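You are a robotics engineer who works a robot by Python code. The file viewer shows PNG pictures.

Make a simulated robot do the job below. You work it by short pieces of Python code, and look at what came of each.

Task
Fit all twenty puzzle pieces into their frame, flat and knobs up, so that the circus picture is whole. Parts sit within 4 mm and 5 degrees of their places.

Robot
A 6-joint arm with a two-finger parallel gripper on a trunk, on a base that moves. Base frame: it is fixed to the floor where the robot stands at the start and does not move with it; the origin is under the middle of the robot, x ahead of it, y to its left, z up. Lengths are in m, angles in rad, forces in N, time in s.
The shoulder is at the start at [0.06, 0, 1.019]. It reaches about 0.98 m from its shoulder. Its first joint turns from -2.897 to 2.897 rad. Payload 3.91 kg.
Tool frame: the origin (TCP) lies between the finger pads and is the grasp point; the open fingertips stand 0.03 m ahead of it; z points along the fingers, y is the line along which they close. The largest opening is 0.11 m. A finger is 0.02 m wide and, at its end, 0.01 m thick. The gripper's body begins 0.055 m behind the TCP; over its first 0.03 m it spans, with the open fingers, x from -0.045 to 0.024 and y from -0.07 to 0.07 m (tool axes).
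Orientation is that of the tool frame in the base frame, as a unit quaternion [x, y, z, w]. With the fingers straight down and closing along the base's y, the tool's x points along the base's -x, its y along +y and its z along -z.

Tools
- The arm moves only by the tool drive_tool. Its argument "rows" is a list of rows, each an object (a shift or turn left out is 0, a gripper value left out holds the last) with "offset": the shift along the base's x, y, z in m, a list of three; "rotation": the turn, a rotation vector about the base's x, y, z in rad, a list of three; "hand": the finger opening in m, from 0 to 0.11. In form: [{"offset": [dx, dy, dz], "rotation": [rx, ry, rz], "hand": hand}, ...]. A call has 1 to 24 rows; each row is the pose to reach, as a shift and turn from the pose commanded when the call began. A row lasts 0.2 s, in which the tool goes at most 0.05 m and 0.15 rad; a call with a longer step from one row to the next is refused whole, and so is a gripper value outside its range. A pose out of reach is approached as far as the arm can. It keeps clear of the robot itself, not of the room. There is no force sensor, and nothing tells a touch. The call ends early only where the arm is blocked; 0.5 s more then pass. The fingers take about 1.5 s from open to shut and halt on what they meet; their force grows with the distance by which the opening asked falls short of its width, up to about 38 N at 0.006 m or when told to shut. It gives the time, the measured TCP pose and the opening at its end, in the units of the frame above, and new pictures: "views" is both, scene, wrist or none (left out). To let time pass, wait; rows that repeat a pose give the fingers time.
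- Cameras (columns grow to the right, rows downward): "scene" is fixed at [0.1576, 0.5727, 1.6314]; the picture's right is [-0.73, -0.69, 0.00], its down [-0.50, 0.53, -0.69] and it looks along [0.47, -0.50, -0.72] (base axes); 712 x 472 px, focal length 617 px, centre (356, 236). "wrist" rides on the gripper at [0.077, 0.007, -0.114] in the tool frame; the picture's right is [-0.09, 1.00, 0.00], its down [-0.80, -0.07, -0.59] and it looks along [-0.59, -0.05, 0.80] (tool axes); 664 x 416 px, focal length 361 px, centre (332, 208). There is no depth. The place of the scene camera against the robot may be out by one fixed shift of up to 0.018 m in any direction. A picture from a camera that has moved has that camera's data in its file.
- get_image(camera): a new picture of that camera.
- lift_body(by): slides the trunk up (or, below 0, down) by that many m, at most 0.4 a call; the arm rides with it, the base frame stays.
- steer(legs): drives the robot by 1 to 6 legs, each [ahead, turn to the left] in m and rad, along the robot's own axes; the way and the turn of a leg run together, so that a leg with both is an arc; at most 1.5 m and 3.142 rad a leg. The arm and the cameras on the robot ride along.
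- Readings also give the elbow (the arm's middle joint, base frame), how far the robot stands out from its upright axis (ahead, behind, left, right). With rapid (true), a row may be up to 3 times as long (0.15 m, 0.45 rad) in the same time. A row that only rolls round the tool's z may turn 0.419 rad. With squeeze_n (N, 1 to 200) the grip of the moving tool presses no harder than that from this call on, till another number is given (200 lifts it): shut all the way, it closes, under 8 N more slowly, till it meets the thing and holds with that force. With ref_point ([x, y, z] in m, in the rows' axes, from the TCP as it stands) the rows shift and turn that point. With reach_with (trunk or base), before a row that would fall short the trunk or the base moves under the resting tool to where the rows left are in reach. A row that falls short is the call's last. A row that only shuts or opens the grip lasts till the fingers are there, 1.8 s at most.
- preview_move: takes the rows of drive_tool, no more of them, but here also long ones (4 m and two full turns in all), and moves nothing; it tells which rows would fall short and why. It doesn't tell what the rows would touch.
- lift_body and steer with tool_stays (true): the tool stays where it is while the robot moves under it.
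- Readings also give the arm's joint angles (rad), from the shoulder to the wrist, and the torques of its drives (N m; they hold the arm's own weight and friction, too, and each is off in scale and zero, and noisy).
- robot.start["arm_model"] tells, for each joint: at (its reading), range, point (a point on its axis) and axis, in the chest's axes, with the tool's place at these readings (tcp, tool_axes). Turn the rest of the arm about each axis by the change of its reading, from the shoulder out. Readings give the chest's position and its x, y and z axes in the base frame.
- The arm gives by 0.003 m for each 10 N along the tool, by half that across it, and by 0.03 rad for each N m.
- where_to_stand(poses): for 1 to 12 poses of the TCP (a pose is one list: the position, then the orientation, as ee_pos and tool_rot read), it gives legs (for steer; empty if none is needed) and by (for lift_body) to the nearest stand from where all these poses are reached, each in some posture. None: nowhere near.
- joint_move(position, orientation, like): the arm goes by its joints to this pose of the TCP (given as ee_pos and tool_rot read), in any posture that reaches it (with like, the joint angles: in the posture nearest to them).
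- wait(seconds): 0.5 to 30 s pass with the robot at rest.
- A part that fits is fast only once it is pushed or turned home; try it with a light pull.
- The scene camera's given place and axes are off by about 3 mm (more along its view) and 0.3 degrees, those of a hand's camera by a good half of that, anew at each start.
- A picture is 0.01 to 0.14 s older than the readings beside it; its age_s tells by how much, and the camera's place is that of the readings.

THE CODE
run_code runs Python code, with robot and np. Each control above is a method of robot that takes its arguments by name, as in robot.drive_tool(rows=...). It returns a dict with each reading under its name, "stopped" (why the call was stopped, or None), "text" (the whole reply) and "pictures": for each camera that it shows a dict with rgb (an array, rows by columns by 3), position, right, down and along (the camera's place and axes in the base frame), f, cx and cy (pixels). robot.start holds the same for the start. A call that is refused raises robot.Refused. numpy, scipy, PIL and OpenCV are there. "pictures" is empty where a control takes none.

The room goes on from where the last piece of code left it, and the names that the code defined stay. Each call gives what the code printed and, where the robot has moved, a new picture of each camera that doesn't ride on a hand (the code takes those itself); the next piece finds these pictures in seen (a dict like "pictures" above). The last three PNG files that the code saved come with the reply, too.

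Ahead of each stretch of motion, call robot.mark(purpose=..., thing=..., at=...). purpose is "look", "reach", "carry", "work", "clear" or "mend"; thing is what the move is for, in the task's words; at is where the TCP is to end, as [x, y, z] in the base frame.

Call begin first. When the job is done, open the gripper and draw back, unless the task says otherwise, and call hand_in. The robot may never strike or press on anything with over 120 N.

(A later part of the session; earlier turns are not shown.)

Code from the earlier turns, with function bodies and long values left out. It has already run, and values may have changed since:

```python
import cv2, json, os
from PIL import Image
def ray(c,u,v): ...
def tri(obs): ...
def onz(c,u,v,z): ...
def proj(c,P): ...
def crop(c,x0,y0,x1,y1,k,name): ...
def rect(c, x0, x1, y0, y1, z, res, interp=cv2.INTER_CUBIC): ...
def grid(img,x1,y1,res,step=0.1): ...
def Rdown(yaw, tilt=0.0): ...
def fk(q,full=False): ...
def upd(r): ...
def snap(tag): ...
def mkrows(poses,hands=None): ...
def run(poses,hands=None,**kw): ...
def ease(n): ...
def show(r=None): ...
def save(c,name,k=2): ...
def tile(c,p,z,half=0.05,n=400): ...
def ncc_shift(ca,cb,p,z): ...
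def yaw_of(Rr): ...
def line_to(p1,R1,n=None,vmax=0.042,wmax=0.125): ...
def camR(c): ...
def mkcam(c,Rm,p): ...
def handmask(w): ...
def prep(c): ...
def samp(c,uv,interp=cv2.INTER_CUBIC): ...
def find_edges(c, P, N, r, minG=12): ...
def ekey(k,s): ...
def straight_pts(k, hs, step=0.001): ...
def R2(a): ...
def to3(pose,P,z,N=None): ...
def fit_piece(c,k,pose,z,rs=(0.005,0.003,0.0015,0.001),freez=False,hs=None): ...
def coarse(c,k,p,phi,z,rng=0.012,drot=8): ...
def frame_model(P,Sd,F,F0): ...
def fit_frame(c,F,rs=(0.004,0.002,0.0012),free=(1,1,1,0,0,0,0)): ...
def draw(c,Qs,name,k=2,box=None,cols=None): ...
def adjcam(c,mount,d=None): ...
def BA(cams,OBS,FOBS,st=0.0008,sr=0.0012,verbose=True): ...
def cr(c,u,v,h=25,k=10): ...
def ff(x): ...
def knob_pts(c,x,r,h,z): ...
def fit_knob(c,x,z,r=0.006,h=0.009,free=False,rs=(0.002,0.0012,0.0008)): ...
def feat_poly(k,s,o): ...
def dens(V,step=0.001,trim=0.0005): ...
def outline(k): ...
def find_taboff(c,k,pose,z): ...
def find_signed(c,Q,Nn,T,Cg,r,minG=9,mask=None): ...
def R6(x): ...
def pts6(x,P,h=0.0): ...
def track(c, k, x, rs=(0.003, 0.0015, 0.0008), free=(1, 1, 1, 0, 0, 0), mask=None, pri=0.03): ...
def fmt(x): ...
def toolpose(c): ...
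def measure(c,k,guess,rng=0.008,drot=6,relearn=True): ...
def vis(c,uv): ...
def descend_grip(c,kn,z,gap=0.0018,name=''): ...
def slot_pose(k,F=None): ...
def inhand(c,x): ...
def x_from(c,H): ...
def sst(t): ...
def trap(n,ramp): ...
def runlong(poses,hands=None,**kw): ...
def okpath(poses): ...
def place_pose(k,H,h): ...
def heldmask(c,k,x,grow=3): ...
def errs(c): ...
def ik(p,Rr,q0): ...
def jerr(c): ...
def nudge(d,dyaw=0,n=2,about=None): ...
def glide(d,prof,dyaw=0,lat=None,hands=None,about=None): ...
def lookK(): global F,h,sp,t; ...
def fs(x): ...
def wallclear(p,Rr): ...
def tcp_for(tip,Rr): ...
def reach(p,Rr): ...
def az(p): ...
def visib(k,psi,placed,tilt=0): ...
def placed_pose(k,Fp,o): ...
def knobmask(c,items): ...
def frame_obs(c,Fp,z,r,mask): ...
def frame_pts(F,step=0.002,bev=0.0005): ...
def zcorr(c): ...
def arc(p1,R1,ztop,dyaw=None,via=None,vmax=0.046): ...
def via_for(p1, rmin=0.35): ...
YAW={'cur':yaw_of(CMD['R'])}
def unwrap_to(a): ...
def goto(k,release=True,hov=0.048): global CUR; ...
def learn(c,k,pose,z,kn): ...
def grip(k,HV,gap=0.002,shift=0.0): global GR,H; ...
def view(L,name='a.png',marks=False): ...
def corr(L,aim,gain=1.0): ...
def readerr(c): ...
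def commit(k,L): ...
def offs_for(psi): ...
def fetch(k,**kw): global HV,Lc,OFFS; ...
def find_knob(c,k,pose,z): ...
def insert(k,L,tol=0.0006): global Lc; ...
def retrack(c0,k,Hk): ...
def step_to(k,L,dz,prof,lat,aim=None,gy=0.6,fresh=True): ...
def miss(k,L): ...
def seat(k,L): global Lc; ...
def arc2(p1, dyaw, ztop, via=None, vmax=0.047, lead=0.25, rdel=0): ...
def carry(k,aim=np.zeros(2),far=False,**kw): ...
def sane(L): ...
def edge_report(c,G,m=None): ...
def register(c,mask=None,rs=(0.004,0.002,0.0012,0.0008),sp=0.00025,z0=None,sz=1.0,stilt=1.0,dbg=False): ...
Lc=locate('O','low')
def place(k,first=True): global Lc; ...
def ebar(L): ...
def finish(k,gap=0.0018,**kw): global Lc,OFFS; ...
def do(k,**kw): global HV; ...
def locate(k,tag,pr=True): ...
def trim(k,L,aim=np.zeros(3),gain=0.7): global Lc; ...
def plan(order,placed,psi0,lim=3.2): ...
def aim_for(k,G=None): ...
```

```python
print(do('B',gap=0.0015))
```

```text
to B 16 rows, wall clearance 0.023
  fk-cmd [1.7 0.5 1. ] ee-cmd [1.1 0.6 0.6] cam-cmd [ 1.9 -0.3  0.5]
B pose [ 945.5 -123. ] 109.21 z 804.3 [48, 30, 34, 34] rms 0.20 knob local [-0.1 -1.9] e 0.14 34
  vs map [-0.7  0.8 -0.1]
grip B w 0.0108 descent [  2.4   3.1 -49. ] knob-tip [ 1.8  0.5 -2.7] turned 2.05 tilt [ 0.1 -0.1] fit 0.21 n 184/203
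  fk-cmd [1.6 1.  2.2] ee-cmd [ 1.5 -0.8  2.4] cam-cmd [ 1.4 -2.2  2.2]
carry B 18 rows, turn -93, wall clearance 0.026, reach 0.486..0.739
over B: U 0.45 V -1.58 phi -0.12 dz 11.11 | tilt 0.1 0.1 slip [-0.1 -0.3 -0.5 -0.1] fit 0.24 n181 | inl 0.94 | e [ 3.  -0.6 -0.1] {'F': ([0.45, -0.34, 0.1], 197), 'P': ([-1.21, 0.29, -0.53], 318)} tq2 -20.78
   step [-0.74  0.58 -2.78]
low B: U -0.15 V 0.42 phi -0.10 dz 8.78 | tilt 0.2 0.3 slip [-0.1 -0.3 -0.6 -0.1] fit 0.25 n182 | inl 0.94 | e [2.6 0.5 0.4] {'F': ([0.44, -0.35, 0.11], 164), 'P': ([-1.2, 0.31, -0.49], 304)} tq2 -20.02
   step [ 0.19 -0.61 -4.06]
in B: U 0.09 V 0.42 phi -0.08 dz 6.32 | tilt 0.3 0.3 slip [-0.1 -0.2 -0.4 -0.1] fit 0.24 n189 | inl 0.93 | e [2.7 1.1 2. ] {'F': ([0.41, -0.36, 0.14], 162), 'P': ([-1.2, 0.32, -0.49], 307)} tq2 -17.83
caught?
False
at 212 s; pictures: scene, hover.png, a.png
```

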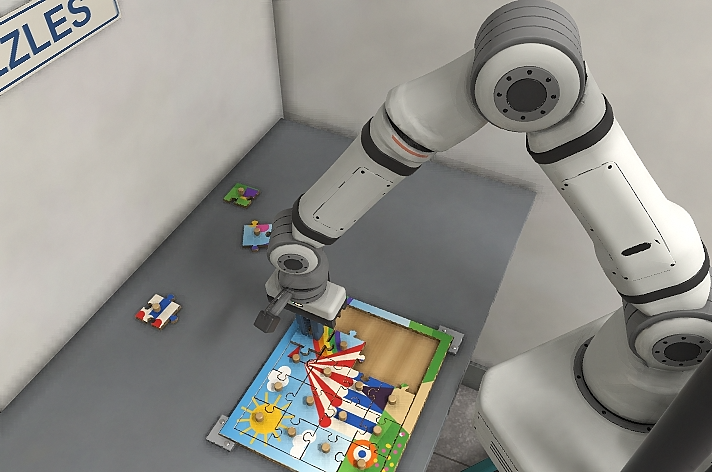

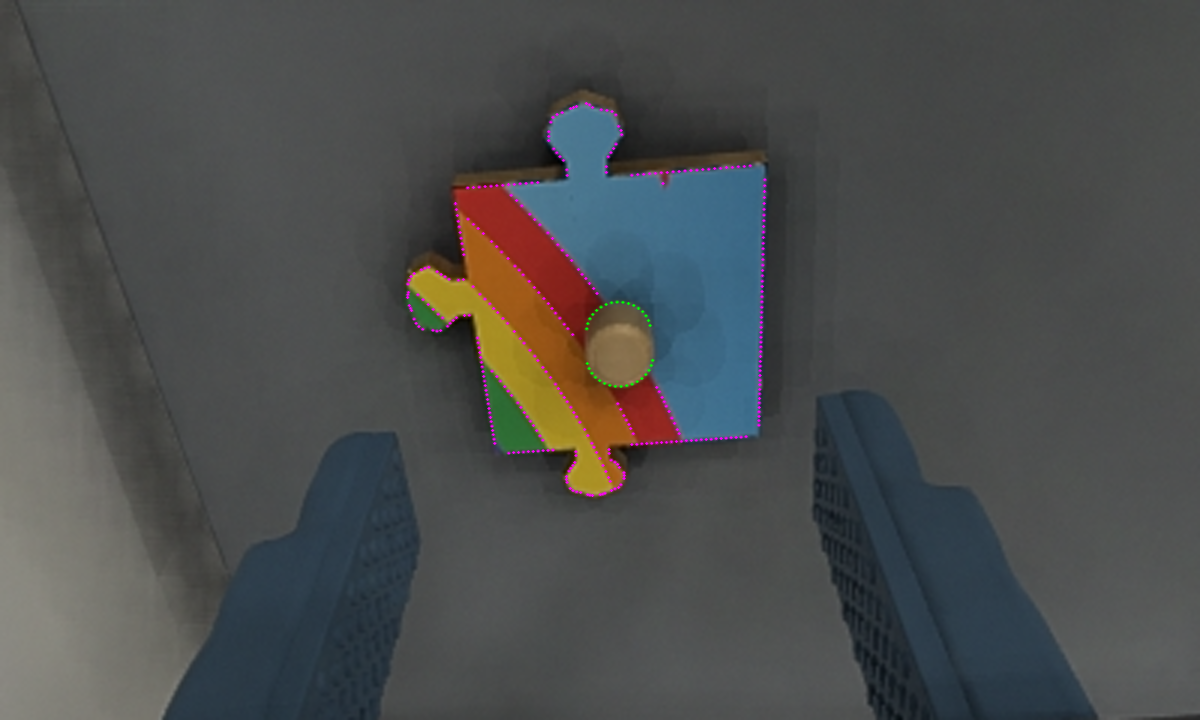

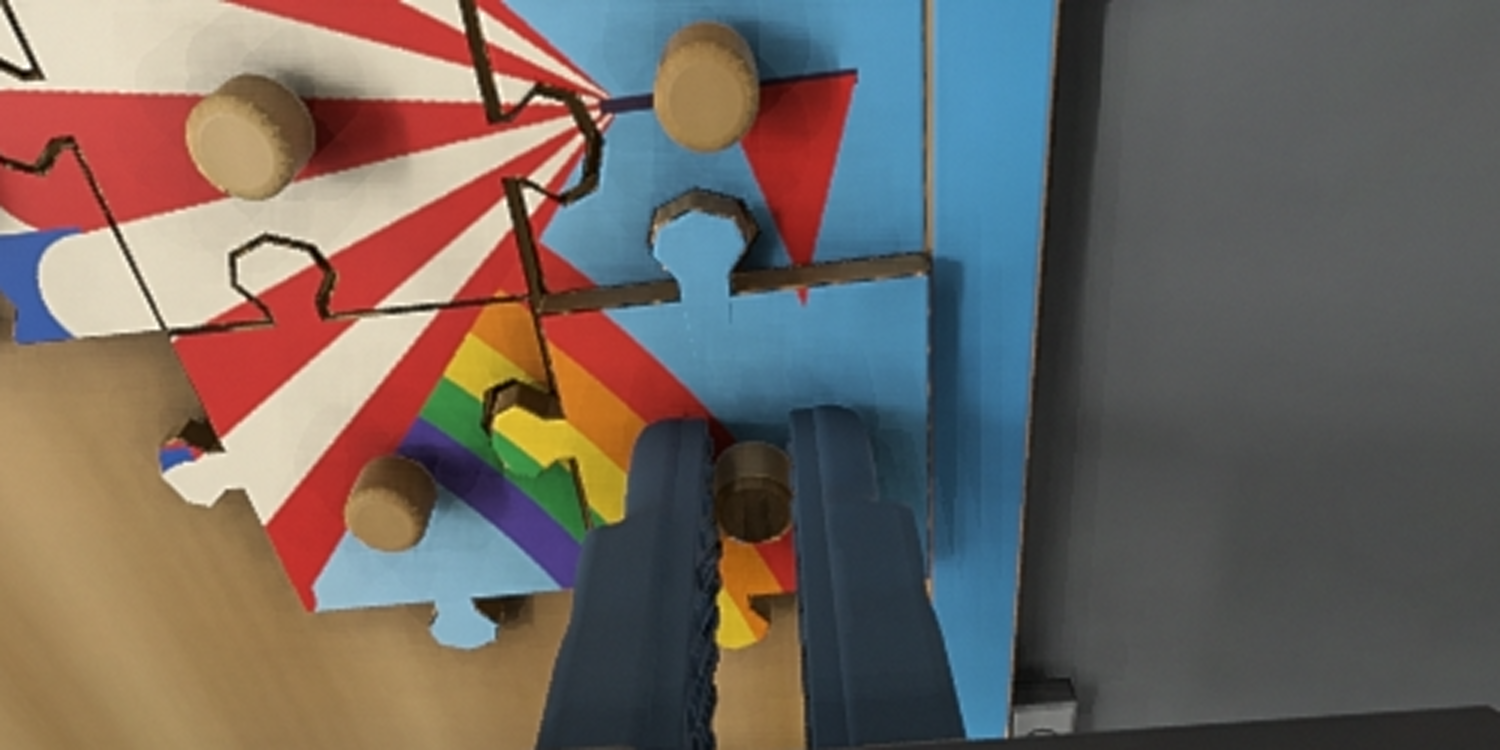

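```python
print(offs_for(YAW['cur'])*1e3)
d=np.r_[R2(Lc['sp'][2])@np.array([-0.0005,-0.0005]),0.0003]
glide(d,[0.6,1,1],lat=[0.5,0.9,1],dyaw=np.radians(-0.45),about=Lc['about']);Lc=locate('B','in');view(Lc)
```

```text
[2.03421338 0.64917423 0.3       ]
in B: U -0.26 V -0.98 phi -0.48 dz 3.56 | tilt 0.5 0.5 slip [-0.1 -0.3 -0.5  0. ] fit 0.26 n176 | inl 0.93 | e [ 3.1  0.3 -1.1] {'F': ([0.37, -0.18, 0.05], 161), 'P': ([-1.07, -0.02, -0.72], 306)} tq2 -20.25
at 213 s; pictures: scene, a.png
```

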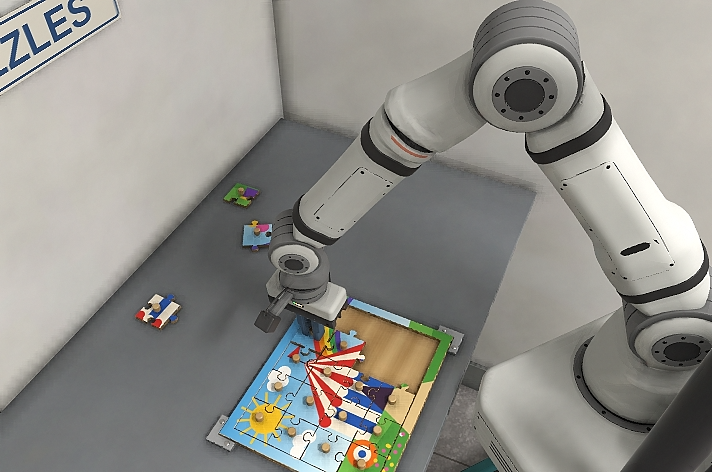

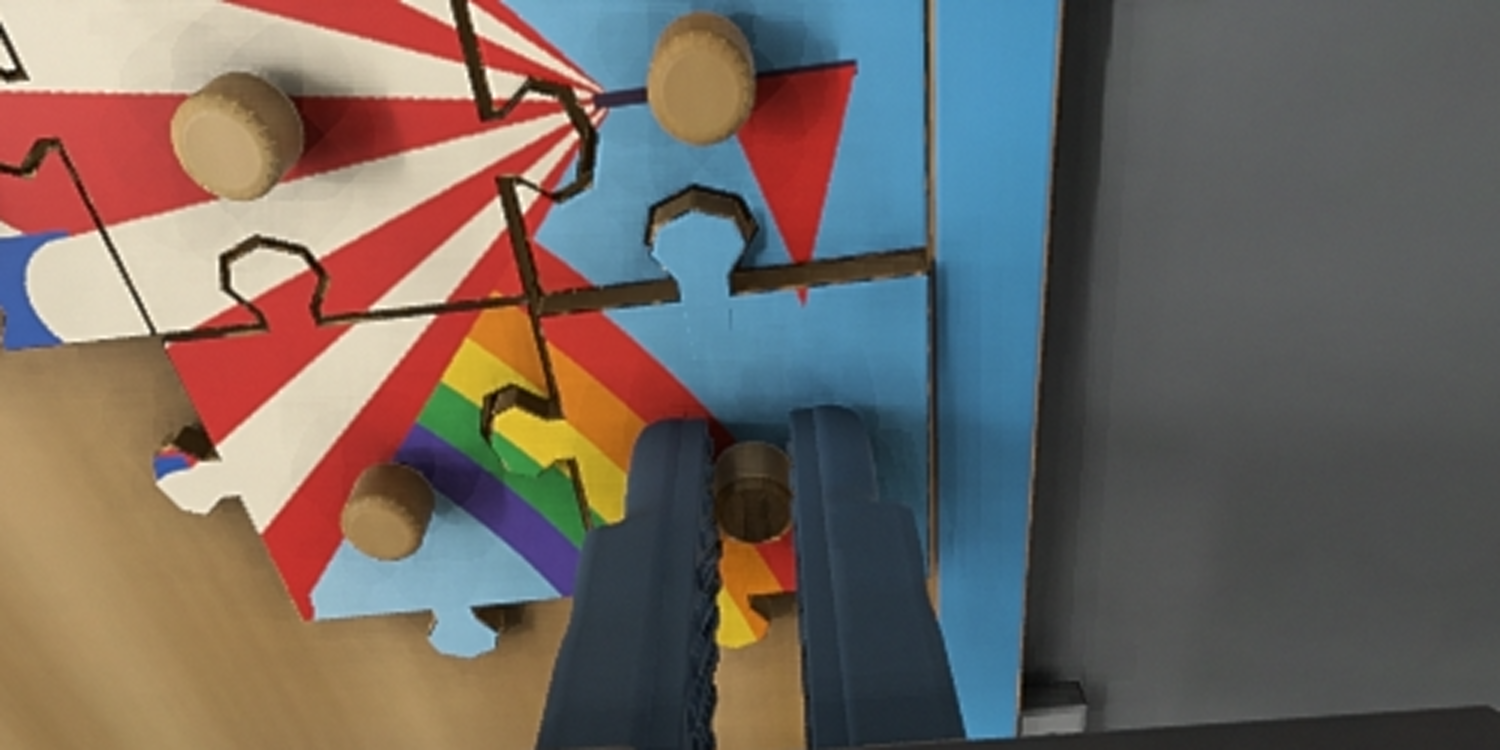

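```python
step_to('B',Lc,-0.0006,[0.4,0.8,1.0],[0.8,1,1],aim=np.array([0.0003,0.0,0.0]),gy=0.7);Lc=locate('B','seat');view(Lc)
if Lc['dz']<0.0012: commit('B',Lc)
```

```text
step [ 0.58  1.   -4.89]
seat B: U 0.06 V 0.23 phi 0.00 dz 0.18 | tilt 0.4 0.4 slip [-0.1 -0.3 -0.5  0.1] fit 0.26 n189 | inl 0.93 | e [2.5 0.6 0.4] {'F': ([0.4, -0.06, -0.12], 155), 'P': ([-0.3, 0.32, -0.1], 308)} tq2 -19.22
placed {'K': [0.29, 0.04, 0.5], 'T': [0.25, 0.27, 0.19], 'S': [0.61, 0.17, -0.31], 'A': [0.53, 0.08, -0.6], 'O': [0.57, 0.46, -0.22], 'C': [0.63, 0.8, -0.01], 'N': [-0.09, 0.23, 0.22], 'E': [0.14, 0.23, 0.13], 'Q': [0.29, 0.46, 0.46], 'M': [-0.42, 0.07, -0.67], 'R': [-0.19, 0.56, -0.75], 'F': [0.4, -0.06, -0.12], 'P': [-0.3, 0.32, -0.1], 'B': [0.06, 0.23, 0.0]}
at 213 s; pictures: scene, a.png
```

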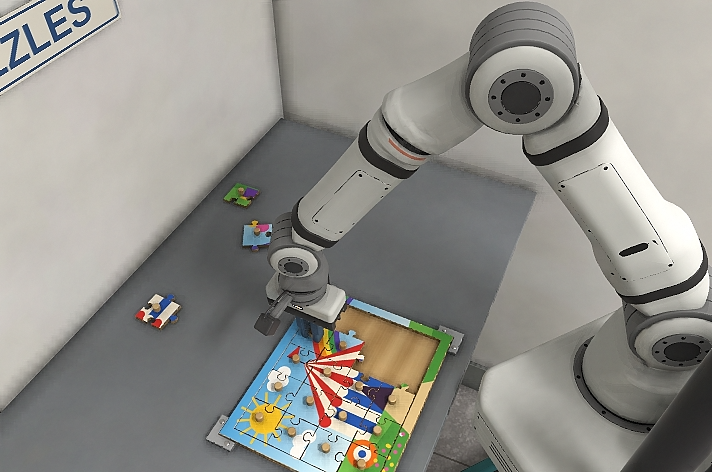

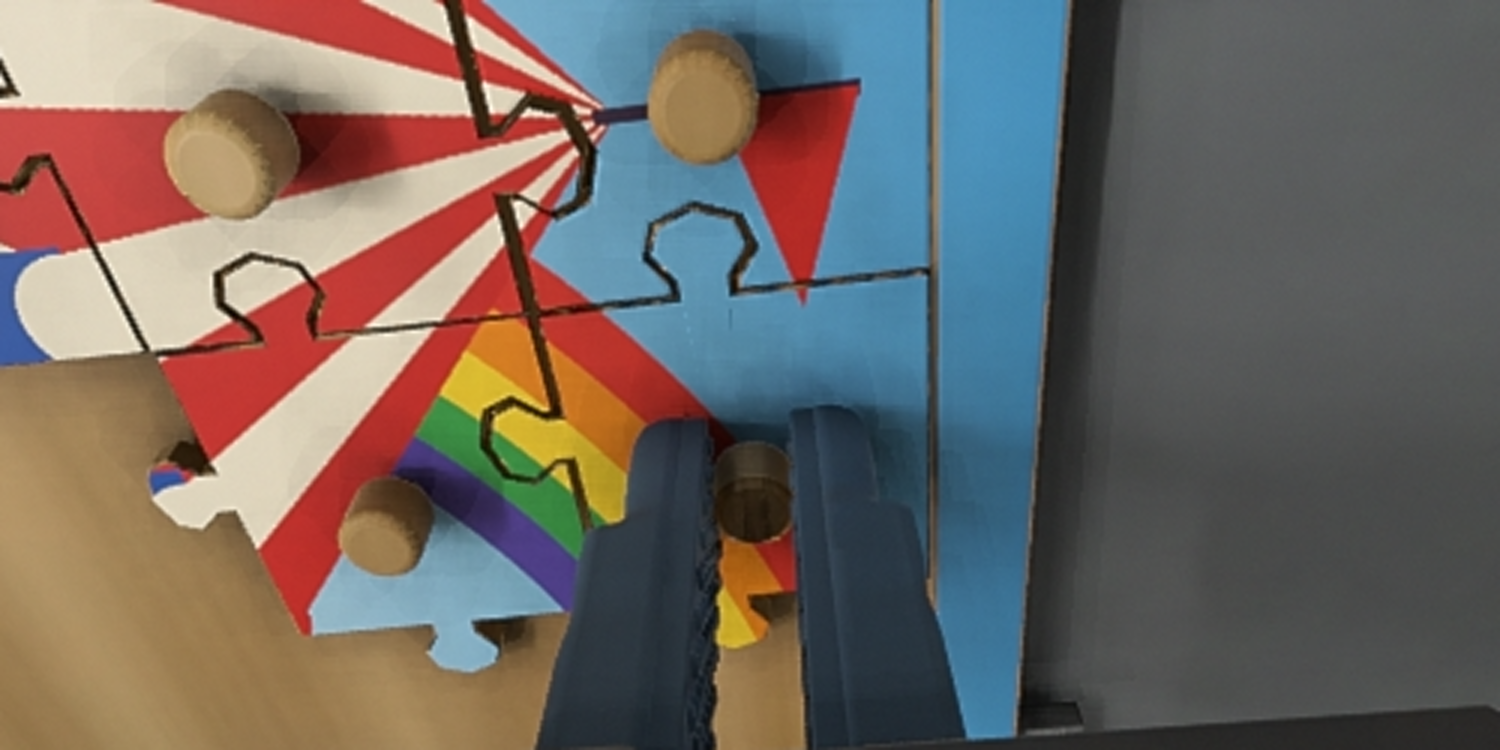

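```python
print(do('L'))
```

```text
to L 13 rows, wall clearance 0.181
  fk-cmd [ 0.   1.7 -1. ] ee-cmd [-0.4  0.  -0.7] cam-cmd [ 1.1  0.6 -1.3]
L pose [763.4  92.2] 23.84 z 804.5 [49, 24, 31, 48] rms 0.19 knob local [ 1.2 -0.6] e 0.16 34
  vs map [ 0.2 -0.1 -0.2]
grip L w 0.0108 descent [ -1.8   1.1 -48.1] knob-tip [-0.1 -0.1 -2.5] turned 2.08 tilt [0.3 0. ] fit 0.20 n 190/229
  fk-cmd [ 1.  -0.4  0.4] ee-cmd [ 0.8 -0.3 -0.1] cam-cmd [ 0.8 -1.4 -0.7]
carry L 9 rows, turn -8, wall clearance 0.182, reach 0.474..0.586
over L: U 0.91 V -0.33 phi 0.14 dz 11.30 | tilt 0.2 0.2 slip [ 0.1 -0.  -0.2  0. ] fit 0.22 n184 | inl 0.96 | e [ 1.7 -0.4  0.1] {'B': ([0.34, 0.98, -0.08], 240)} tq2 -20.12
   step [-0.66  0.78 -2.89]
low L: U 0.35 V 0.93 phi 0.14 dz 8.11 | tilt 0.1 0.3 slip [ 0.  -0.  -0.1 -0. ] fit 0.23 n187 | inl 0.96 | e [ 1.5 -0.2 -0.2] {'B': ([0.33, 0.98, -0.08], 247)} tq2 -19.49
   step [ 0.05 -0.15 -3.56]
in L: U 0.63 V 0.90 phi 0.22 dz 4.37 | tilt 0.1 0.3 slip [ 0.   0.  -0.1  0. ] fit 0.23 n192 | inl 0.95 | e [ 1.7 -0.1 -0.4] {'B': ([0.3, 0.92, -0.05], 244)} tq2 -19.91
   step [-0.09 -0.57 -5.17]
seat L: U -0.11 V 0.41 phi 0.17 dz -0.63 | tilt -0.3 0.1 slip [-0.1  0.1  0.2 -0.1] fit 0.20 n193 | inl 0.97 | e [ 1.2 -0.2 -0.2] {'B': ([0.12, 0.86, -0.34], 247)} tq2 -19.54
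placed {'K': [0.29, 0.04, 0.5], 'T': [0.25, 0.27, 0.19], 'S': [0.61, 0.17, -0.31], 'A': [0.53, 0.08, -0.6], 'O': [0.57, 0.46, -0.22], 'C': [0.63, 0.8, -0.01], 'N': [-0.09, 0.23, 0.22], 'E': [0.14, 0.23, 0.13], 'Q': [0.29, 0.46, 0.46], 'M': [-0.42, 0.07, -0.67], 'R': [-0.19, 0.56, -0.75], 'F': [0.38, 0.34, 0.05], 'P': [-0.27, 0.71, 0.07], 'B': [0.12, 0.86, -0.34], 'L': [-0.11, 0.41, 0.17]}
True
at 225 s; pictures: scene, hover.png, a.png
```

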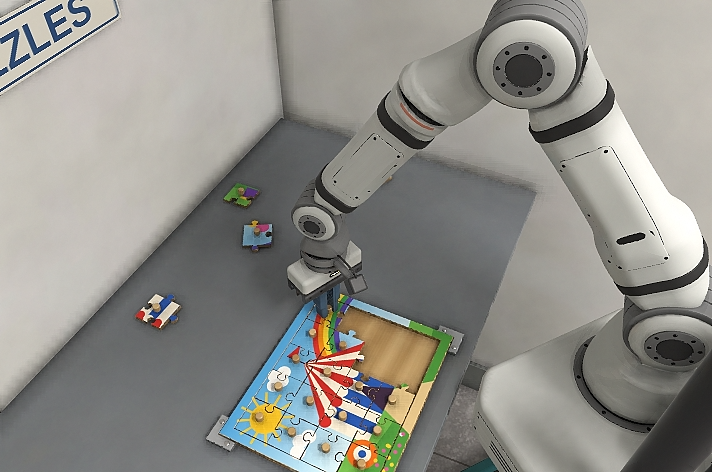

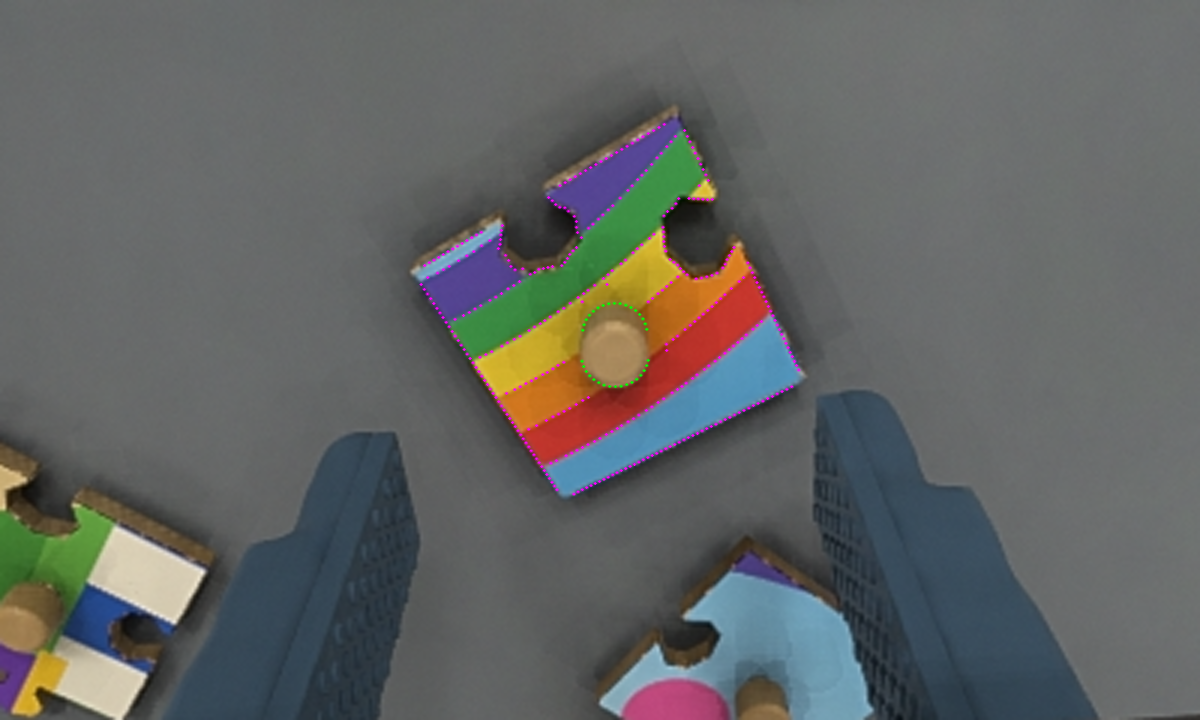

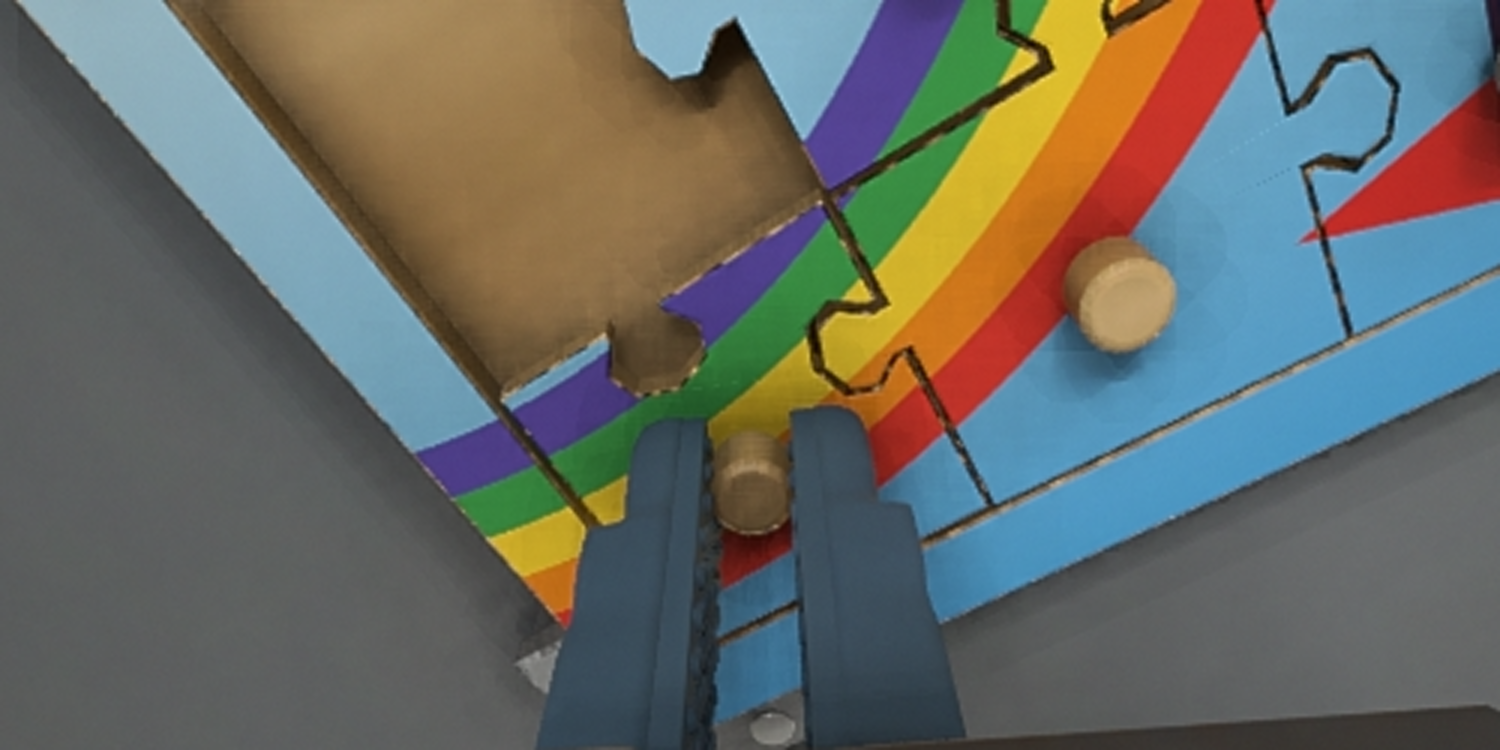

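```python
print(do('H'))
```

```text
to H 12 rows, wall clearance 0.074
  fk-cmd [ 0.9  1.2 -0.7] ee-cmd [ 0.4 -0.5 -1.1] cam-cmd [ 1.4 -0.4 -1.1]
H pose [851.  119.5] 137.27 z 804.65 [27, 30, 34, 49] rms 0.19 knob local [ 0.4 -1.6] e 0.22 34
  vs map [-0.6  1.5 -0.1]
grip H w 0.0108 descent [ -1.8   2.9 -48.1] knob-tip [ 0.1 -0.2 -2.3] turned -1.09 tilt [-0.2  0.1] fit 0.19 n 190/205
  fk-cmd [1.2 0.8 0.1] ee-cmd [1.4 0.6 1.1] cam-cmd [ 0.7 -0.3 -0.7]
carry H 19 rows, turn -118, wall clearance 0.076, reach 0.419..0.677
over H: U 0.23 V 0.56 phi 0.28 dz 9.88 | tilt 0.3 -0.3 slip [ 0.  -0.   0.  -0.1] fit 0.23 n182 | inl 0.97 | e [ 2.   0.9 -1.3] {'P': ([-0.24, 0.61, 0.14], 126), 'L': ([-0.17, 0.74, 0.28], 273)} tq2 -17.37
   step [-0.23 -0.01 -2.1 ]
low H: U -0.75 V 0.04 phi -0.18 dz 9.27 | tilt 0.3 -0.2 slip [ 0.  -0.   0.  -0.1] fit 0.23 n182 | inl 0.96 | e [1.5 0.1 0.2] {'P': ([-0.24, 0.6, 0.14], 126), 'L': ([-0.17, 0.73, 0.27], 277)} tq2 -18.01
   step [ 0.34  0.5  -4.61]
in H: U 0.38 V 0.50 phi -0.21 dz 3.62 | tilt 0.5 0.2 slip [ 0.1 -0.  -0.2 -0.1] fit 0.25 n188 | inl 0.97 | e [ 2.1  0.4 -0.9] {'P': ([-0.25, 0.61, 0.12], 132), 'L': ([0.08, 0.73, 0.08], 276)} tq2 -17.74
   step [-0.07 -0.29 -4.78]
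seat H: U 0.40 V 0.56 phi -0.12 dz -0.48 | tilt -0.3 -0.1 slip [ 0.  -0.1 -0.4 -0.1] fit 0.23 n183 | inl 0.97 | e [ 2.2  0.7 -0.2] {'P': ([-0.17, 0.62, 0.2], 130), 'L': ([0.13, 0.74, -0.02], 280)} tq2 -17.02
placed {'K': [0.29, 0.04, 0.5], 'T': [0.25, 0.27, 0.19], 'S': [0.61, 0.17, -0.31], 'A': [0.53, 0.08, -0.6], 'O': [0.57, 0.46, -0.22], 'C': [0.63, 0.8, -0.01], 'N': [-0.09, 0.23, 0.22], 'E': [0.14, 0.23, 0.13], 'Q': [0.29, 0.46, 0.46], 'M': [-0.42, 0.07, -0.67], 'R': [-0.19, 0.56, -0.75], 'F': [0.38, 0.34, 0.05], 'P': [-0.17, 0.62, 0.2], 'B': [0.14, 0.8, -0.35], 'L': [0.13, 0.74, -0.02], 'H': [0.4, 0.56, -0.12]}
True
at 239 s; pictures: scene, hover.png, a.png
```

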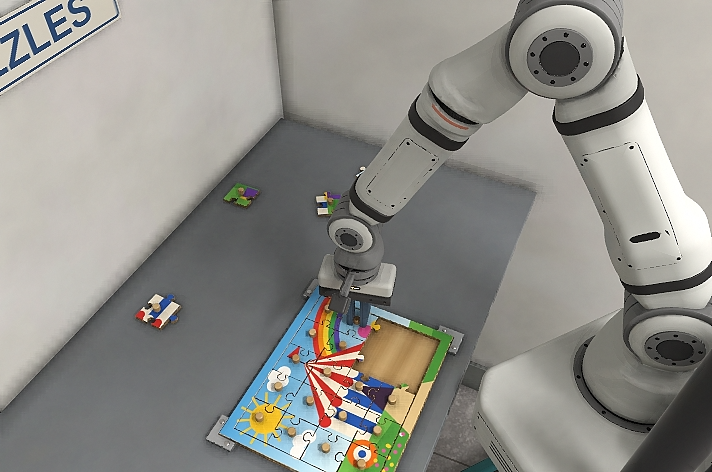

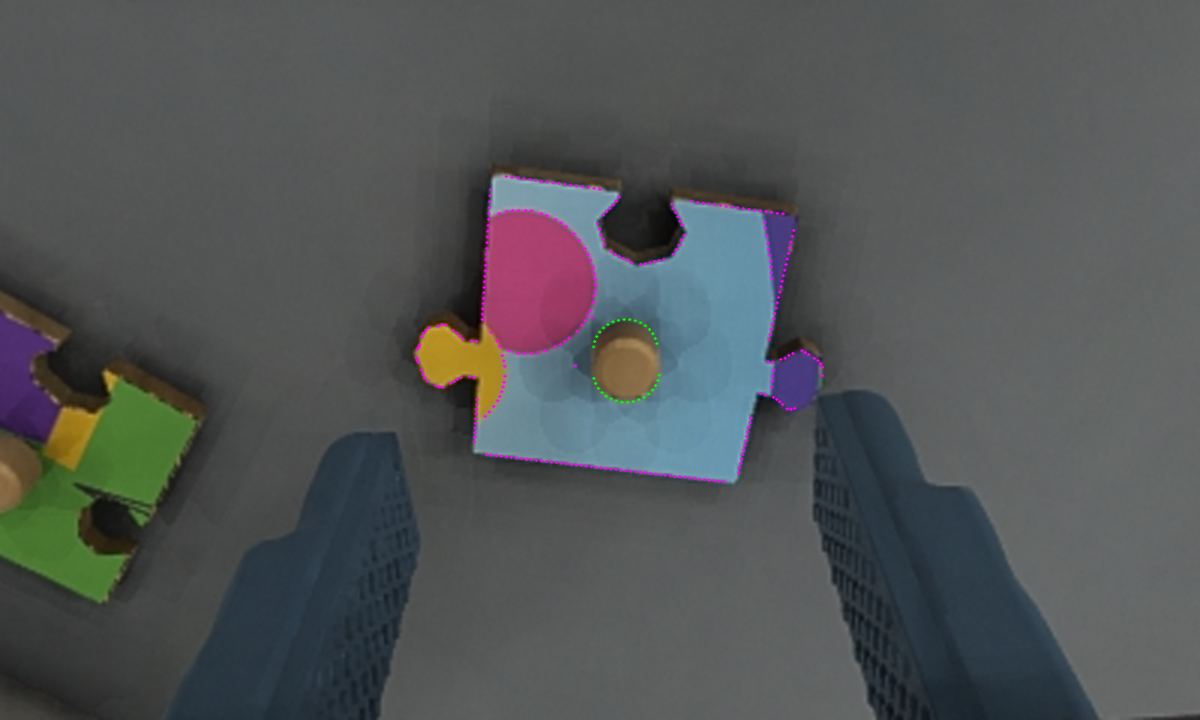

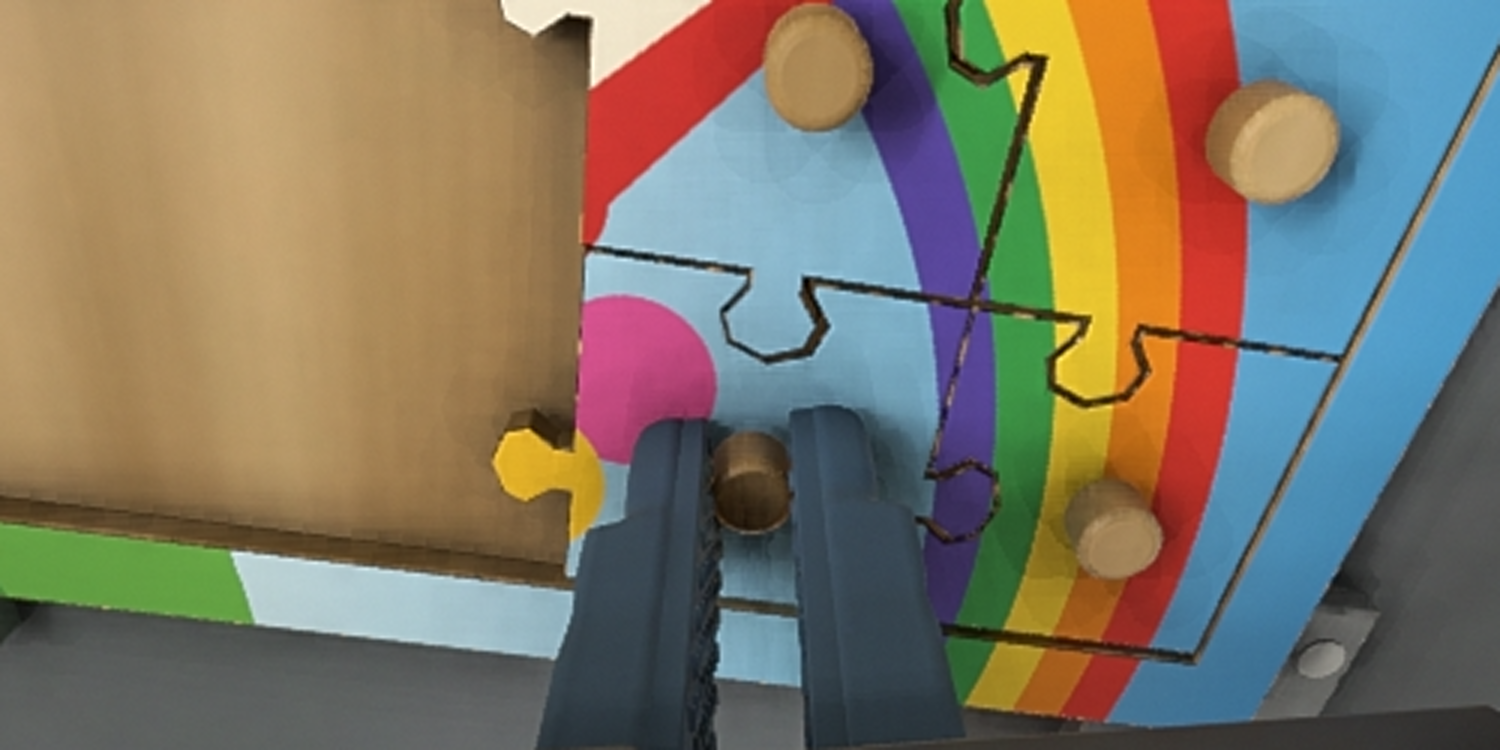

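```python
print(do('G'))
```

```text
to G 13 rows, wall clearance 0.038
  fk-cmd [ 0.3 -0.   0.1] ee-cmd [-0.2 -1.7  1.8] cam-cmd [ 0.9 -1.5  0.2]
G pose [835.6 347.6] 106.32 z 804.18 [27, 9, 34, 34] rms 0.17 knob local [-0.4 -1.2] e 0.10 30
  vs map [-0.  -2.1  0.1]
grip G w 0.0106 descent [ -0.4  -0.3 -49.5] knob-tip [ 0.5 -0.2 -2. ] turned -0.12 tilt [ 0.  -0.2] fit 0.23 n 153/198
  fk-cmd [-0.1  0.6  1.2] ee-cmd [-0.3 -1.7  1.1] cam-cmd [ 1.  -1.8  0.8]
carry G 16 rows, turn -88, wall clearance 0.038, reach 0.376..0.752
over G: U -0.95 V 0.68 phi 0.11 dz 11.12 | tilt 0.3 0.2 slip [ 0.1 -0.  -0.2  0.1] fit 0.27 n148 | inl 0.93 | e [ 1.8  0.5 -0.1] {'R': ([-0.2, 0.76, -0.63], 135), 'P': ([-0.13, 0.59, 0.18], 340)} tq2 -15.23
   step [ 0.4   0.04 -2.79]
low G: U -0.36 V 0.99 phi 0.12 dz 8.03 | tilt -0.2 0.2 slip [-0.  -0.1 -0.4  0.1] fit 0.23 n146 | inl 0.94 | e [ 1.9  1.  -0.4] {'R': ([-0.25, 0.74, -0.6], 140), 'P': ([-0.17, 0.58, 0.21], 340)} tq2 -16.24
   step [ 0.05 -0.3  -3.54]
in G: U 0.27 V 0.08 phi 0.18 dz 3.66 | tilt -0.1 0.2 slip [ 0.   0.1 -0.1  0.1] fit 0.25 n145 | inl 0.93 | e [ 2.7  0.6 -1.2] {'R': ([-0.12, 0.72, -0.52], 139), 'P': ([-0.07, 0.56, 0.13], 338)} tq2 -15.74
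   step [-0.1  -0.05 -4.83]
seat G: U -0.40 V -0.15 phi 0.21 dz -0.41 | tilt -0.1 -0.2 slip [ 0.   0.1 -0.1  0.1] fit 0.24 n149 | inl 0.93 | e [ 2.2  0.2 -0.4] {'R': ([-0.17, 0.7, -0.48], 137), 'P': ([-0.09, 0.55, 0.1], 344)} tq2 -16.01
placed {'K': [0.29, 0.04, 0.5], 'T': [0.25, 0.27, 0.19], 'S': [0.61, 0.17, -0.31], 'A': [0.53, 0.08, -0.6], 'O': [0.57, 0.46, -0.22], 'C': [0.63, 0.8, -0.01], 'N': [-0.09, 0.23, 0.22], 'E': [0.14, 0.23, 0.13], 'Q': [0.05, 0.39, 0.59], 'M': [-0.48, 0.3, -0.5], 'R': [-0.17, 0.7, -0.48], 'F': [0.38, 0.34, 0.05], 'P': [-0.09, 0.55, 0.1], 'B': [0.21, 0.7, -0.32], 'L': [0.22, 0.7, -0.05], 'H': [0.47, 0.74, -0.09], 'G': [-0.4, -0.15, 0.21]}
True
at 252 s; pictures: scene, hover.png, a.png
```

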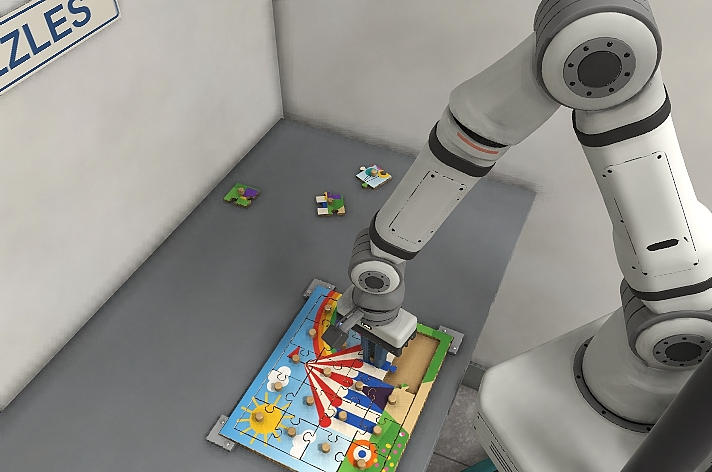

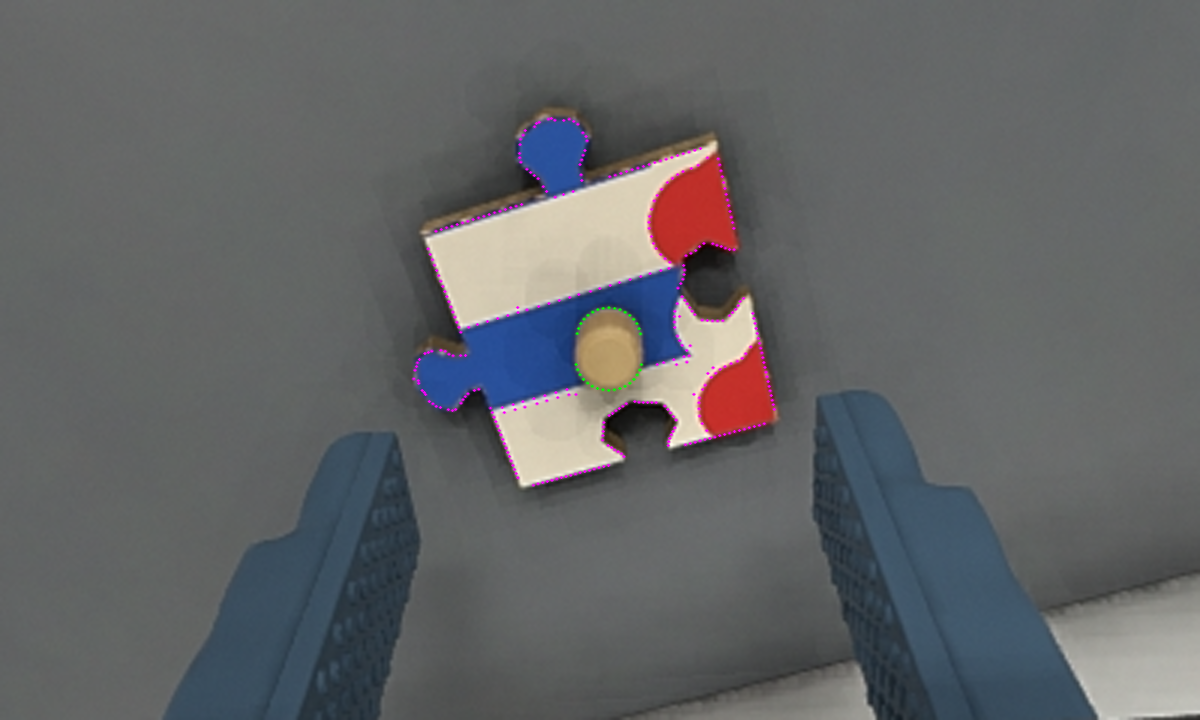

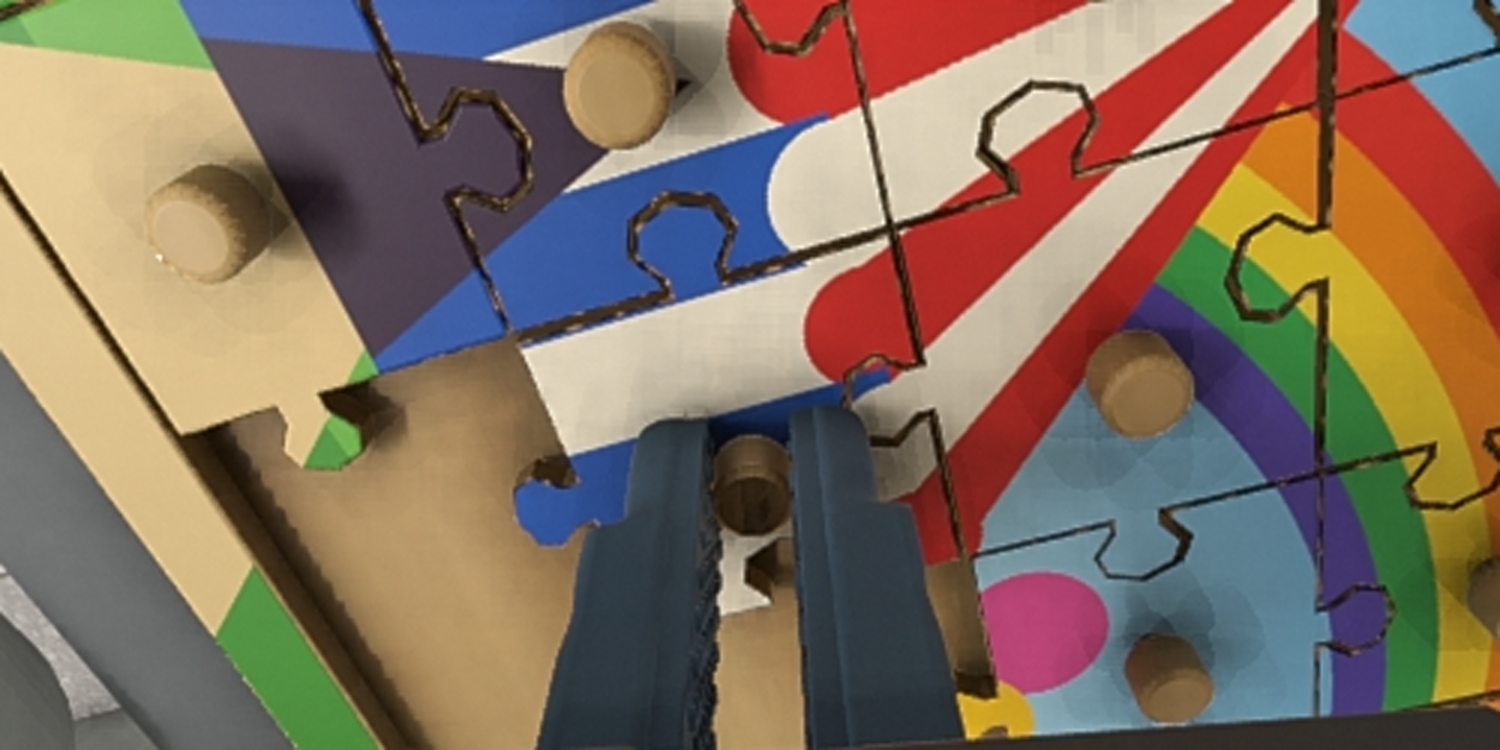

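```python
trim('G',Lc,np.array([0.0001,0.00045,0.0]),gain=0.65)
HV=goto('J')
```

```text
trim G: U -0.10 V 1.08 phi 0.18 dz 0.36 | tilt -0.2 0.2 slip [ 0.  -0.  -0.2  0.1] fit 0.24 n153 | inl 0.93 | e [ 2.   1.  -0.2] {'R': ([-0.18, 0.88, -0.11], 141), 'P': ([-0.02, 0.6, 0.02], 343)} tq2 -16.61
placed {'K': [0.29, 0.04, 0.5], 'T': [0.25, 0.27, 0.19], 'S': [0.61, 0.17, -0.31], 'A': [0.53, 0.08, -0.6], 'O': [0.57, 0.46, -0.22], 'C': [0.63, 0.8, -0.01], 'N': [-0.09, 0.23, 0.22], 'E': [0.14, 0.23, 0.13], 'Q': [0.02, 0.35, 0.68], 'M': [-0.44, 0.28, -0.49], 'R': [-0.18, 0.88, -0.11], 'F': [0.38, 0.34, 0.05], 'P': [-0.02, 0.6, 0.02], 'B': [0.25, 0.71, -0.33], 'L': [0.26, 0.72, -0.03], 'H': [0.48, 0.76, -0.05], 'G': [-0.1, 1.08, 0.18]}
to J 15 rows, wall clearance 0.044
  fk-cmd [-0.   0.1 -1.4] ee-cmd [ 0.1 -0.5  0. ] cam-cmd [-0.3 -2.7 -1.4]
J pose [ 804.5 -161.4] -93.09 z 805.27 [34, 33, 33, 49] rms 0.19 knob local [1.6 0.5] e 0.14 30
  vs map [-3.4 -2.9  0.1]
at 256 s; pictures: scene, hover.png
```

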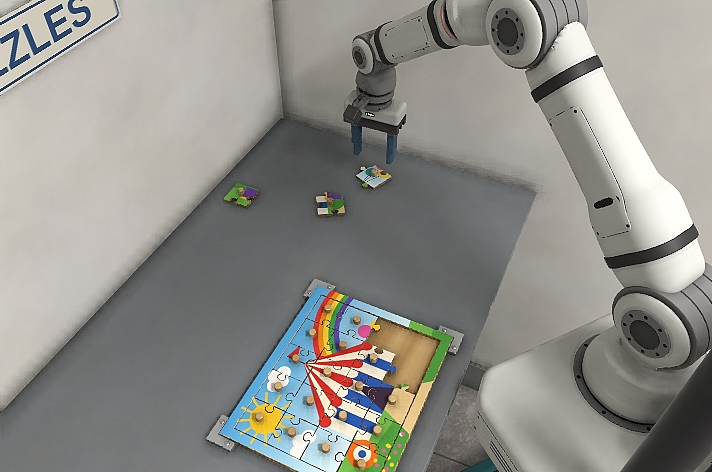

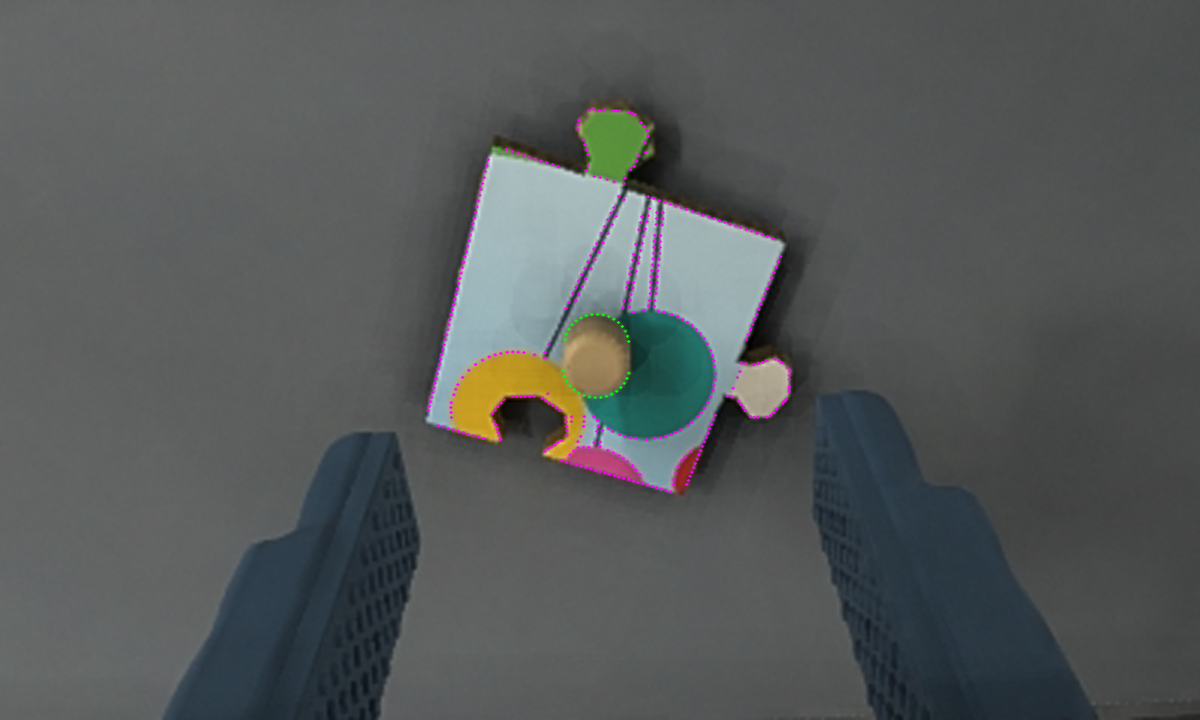

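```python
c=HV['c'];f=HV['f']
def local_tile(c,pose,z,n=900,half=0.045):
    xs=np.linspace(half,-half,n);U,V=np.meshgrid(xs,xs,indexing='ij');uv=proj(c,to3(pose,np.c_[U.ravel(),V.ravel()],z)).reshape(n,n,2)
    return np.clip(samp(c,uv)*1.25,0,255).astype(np.uint8)
_sp=straight_pts
def straight_pts(k,hs,step=0.001):
    P,N,S=_sp(k,hs,step);m=S!=2;return P[m],N[m],S[m]
f3=fit_piece(c,'J',f['pose'],f['z'],rs=(0.001,0.0008),freez=True);straight_pts=_sp
print(np.round((f3['pose'][:2]-f['pose'][:2])@R2(f['pose'][2])*1e3,2),np.degrees(f3['pose'][2]-f['pose'][2]),f3['z'],f3['rms'])
ims=[]
for ff in (f,f3):
    im=local_tile(c,ff['pose'],ff['z']);cv2.polylines(im,[np.round((0.045-outline('J')[:,::-1])/0.09*899).astype(np.int32)],True,(255,0,255),1);ims.append(im)
Image.fromarray(np.hstack(ims)).save('a.png')
```

```text
[-0.05 -0.01] -0.03697373095033186 0.8053329043194271 0.17647596722484685
at 256 s; pictures: a.png
```

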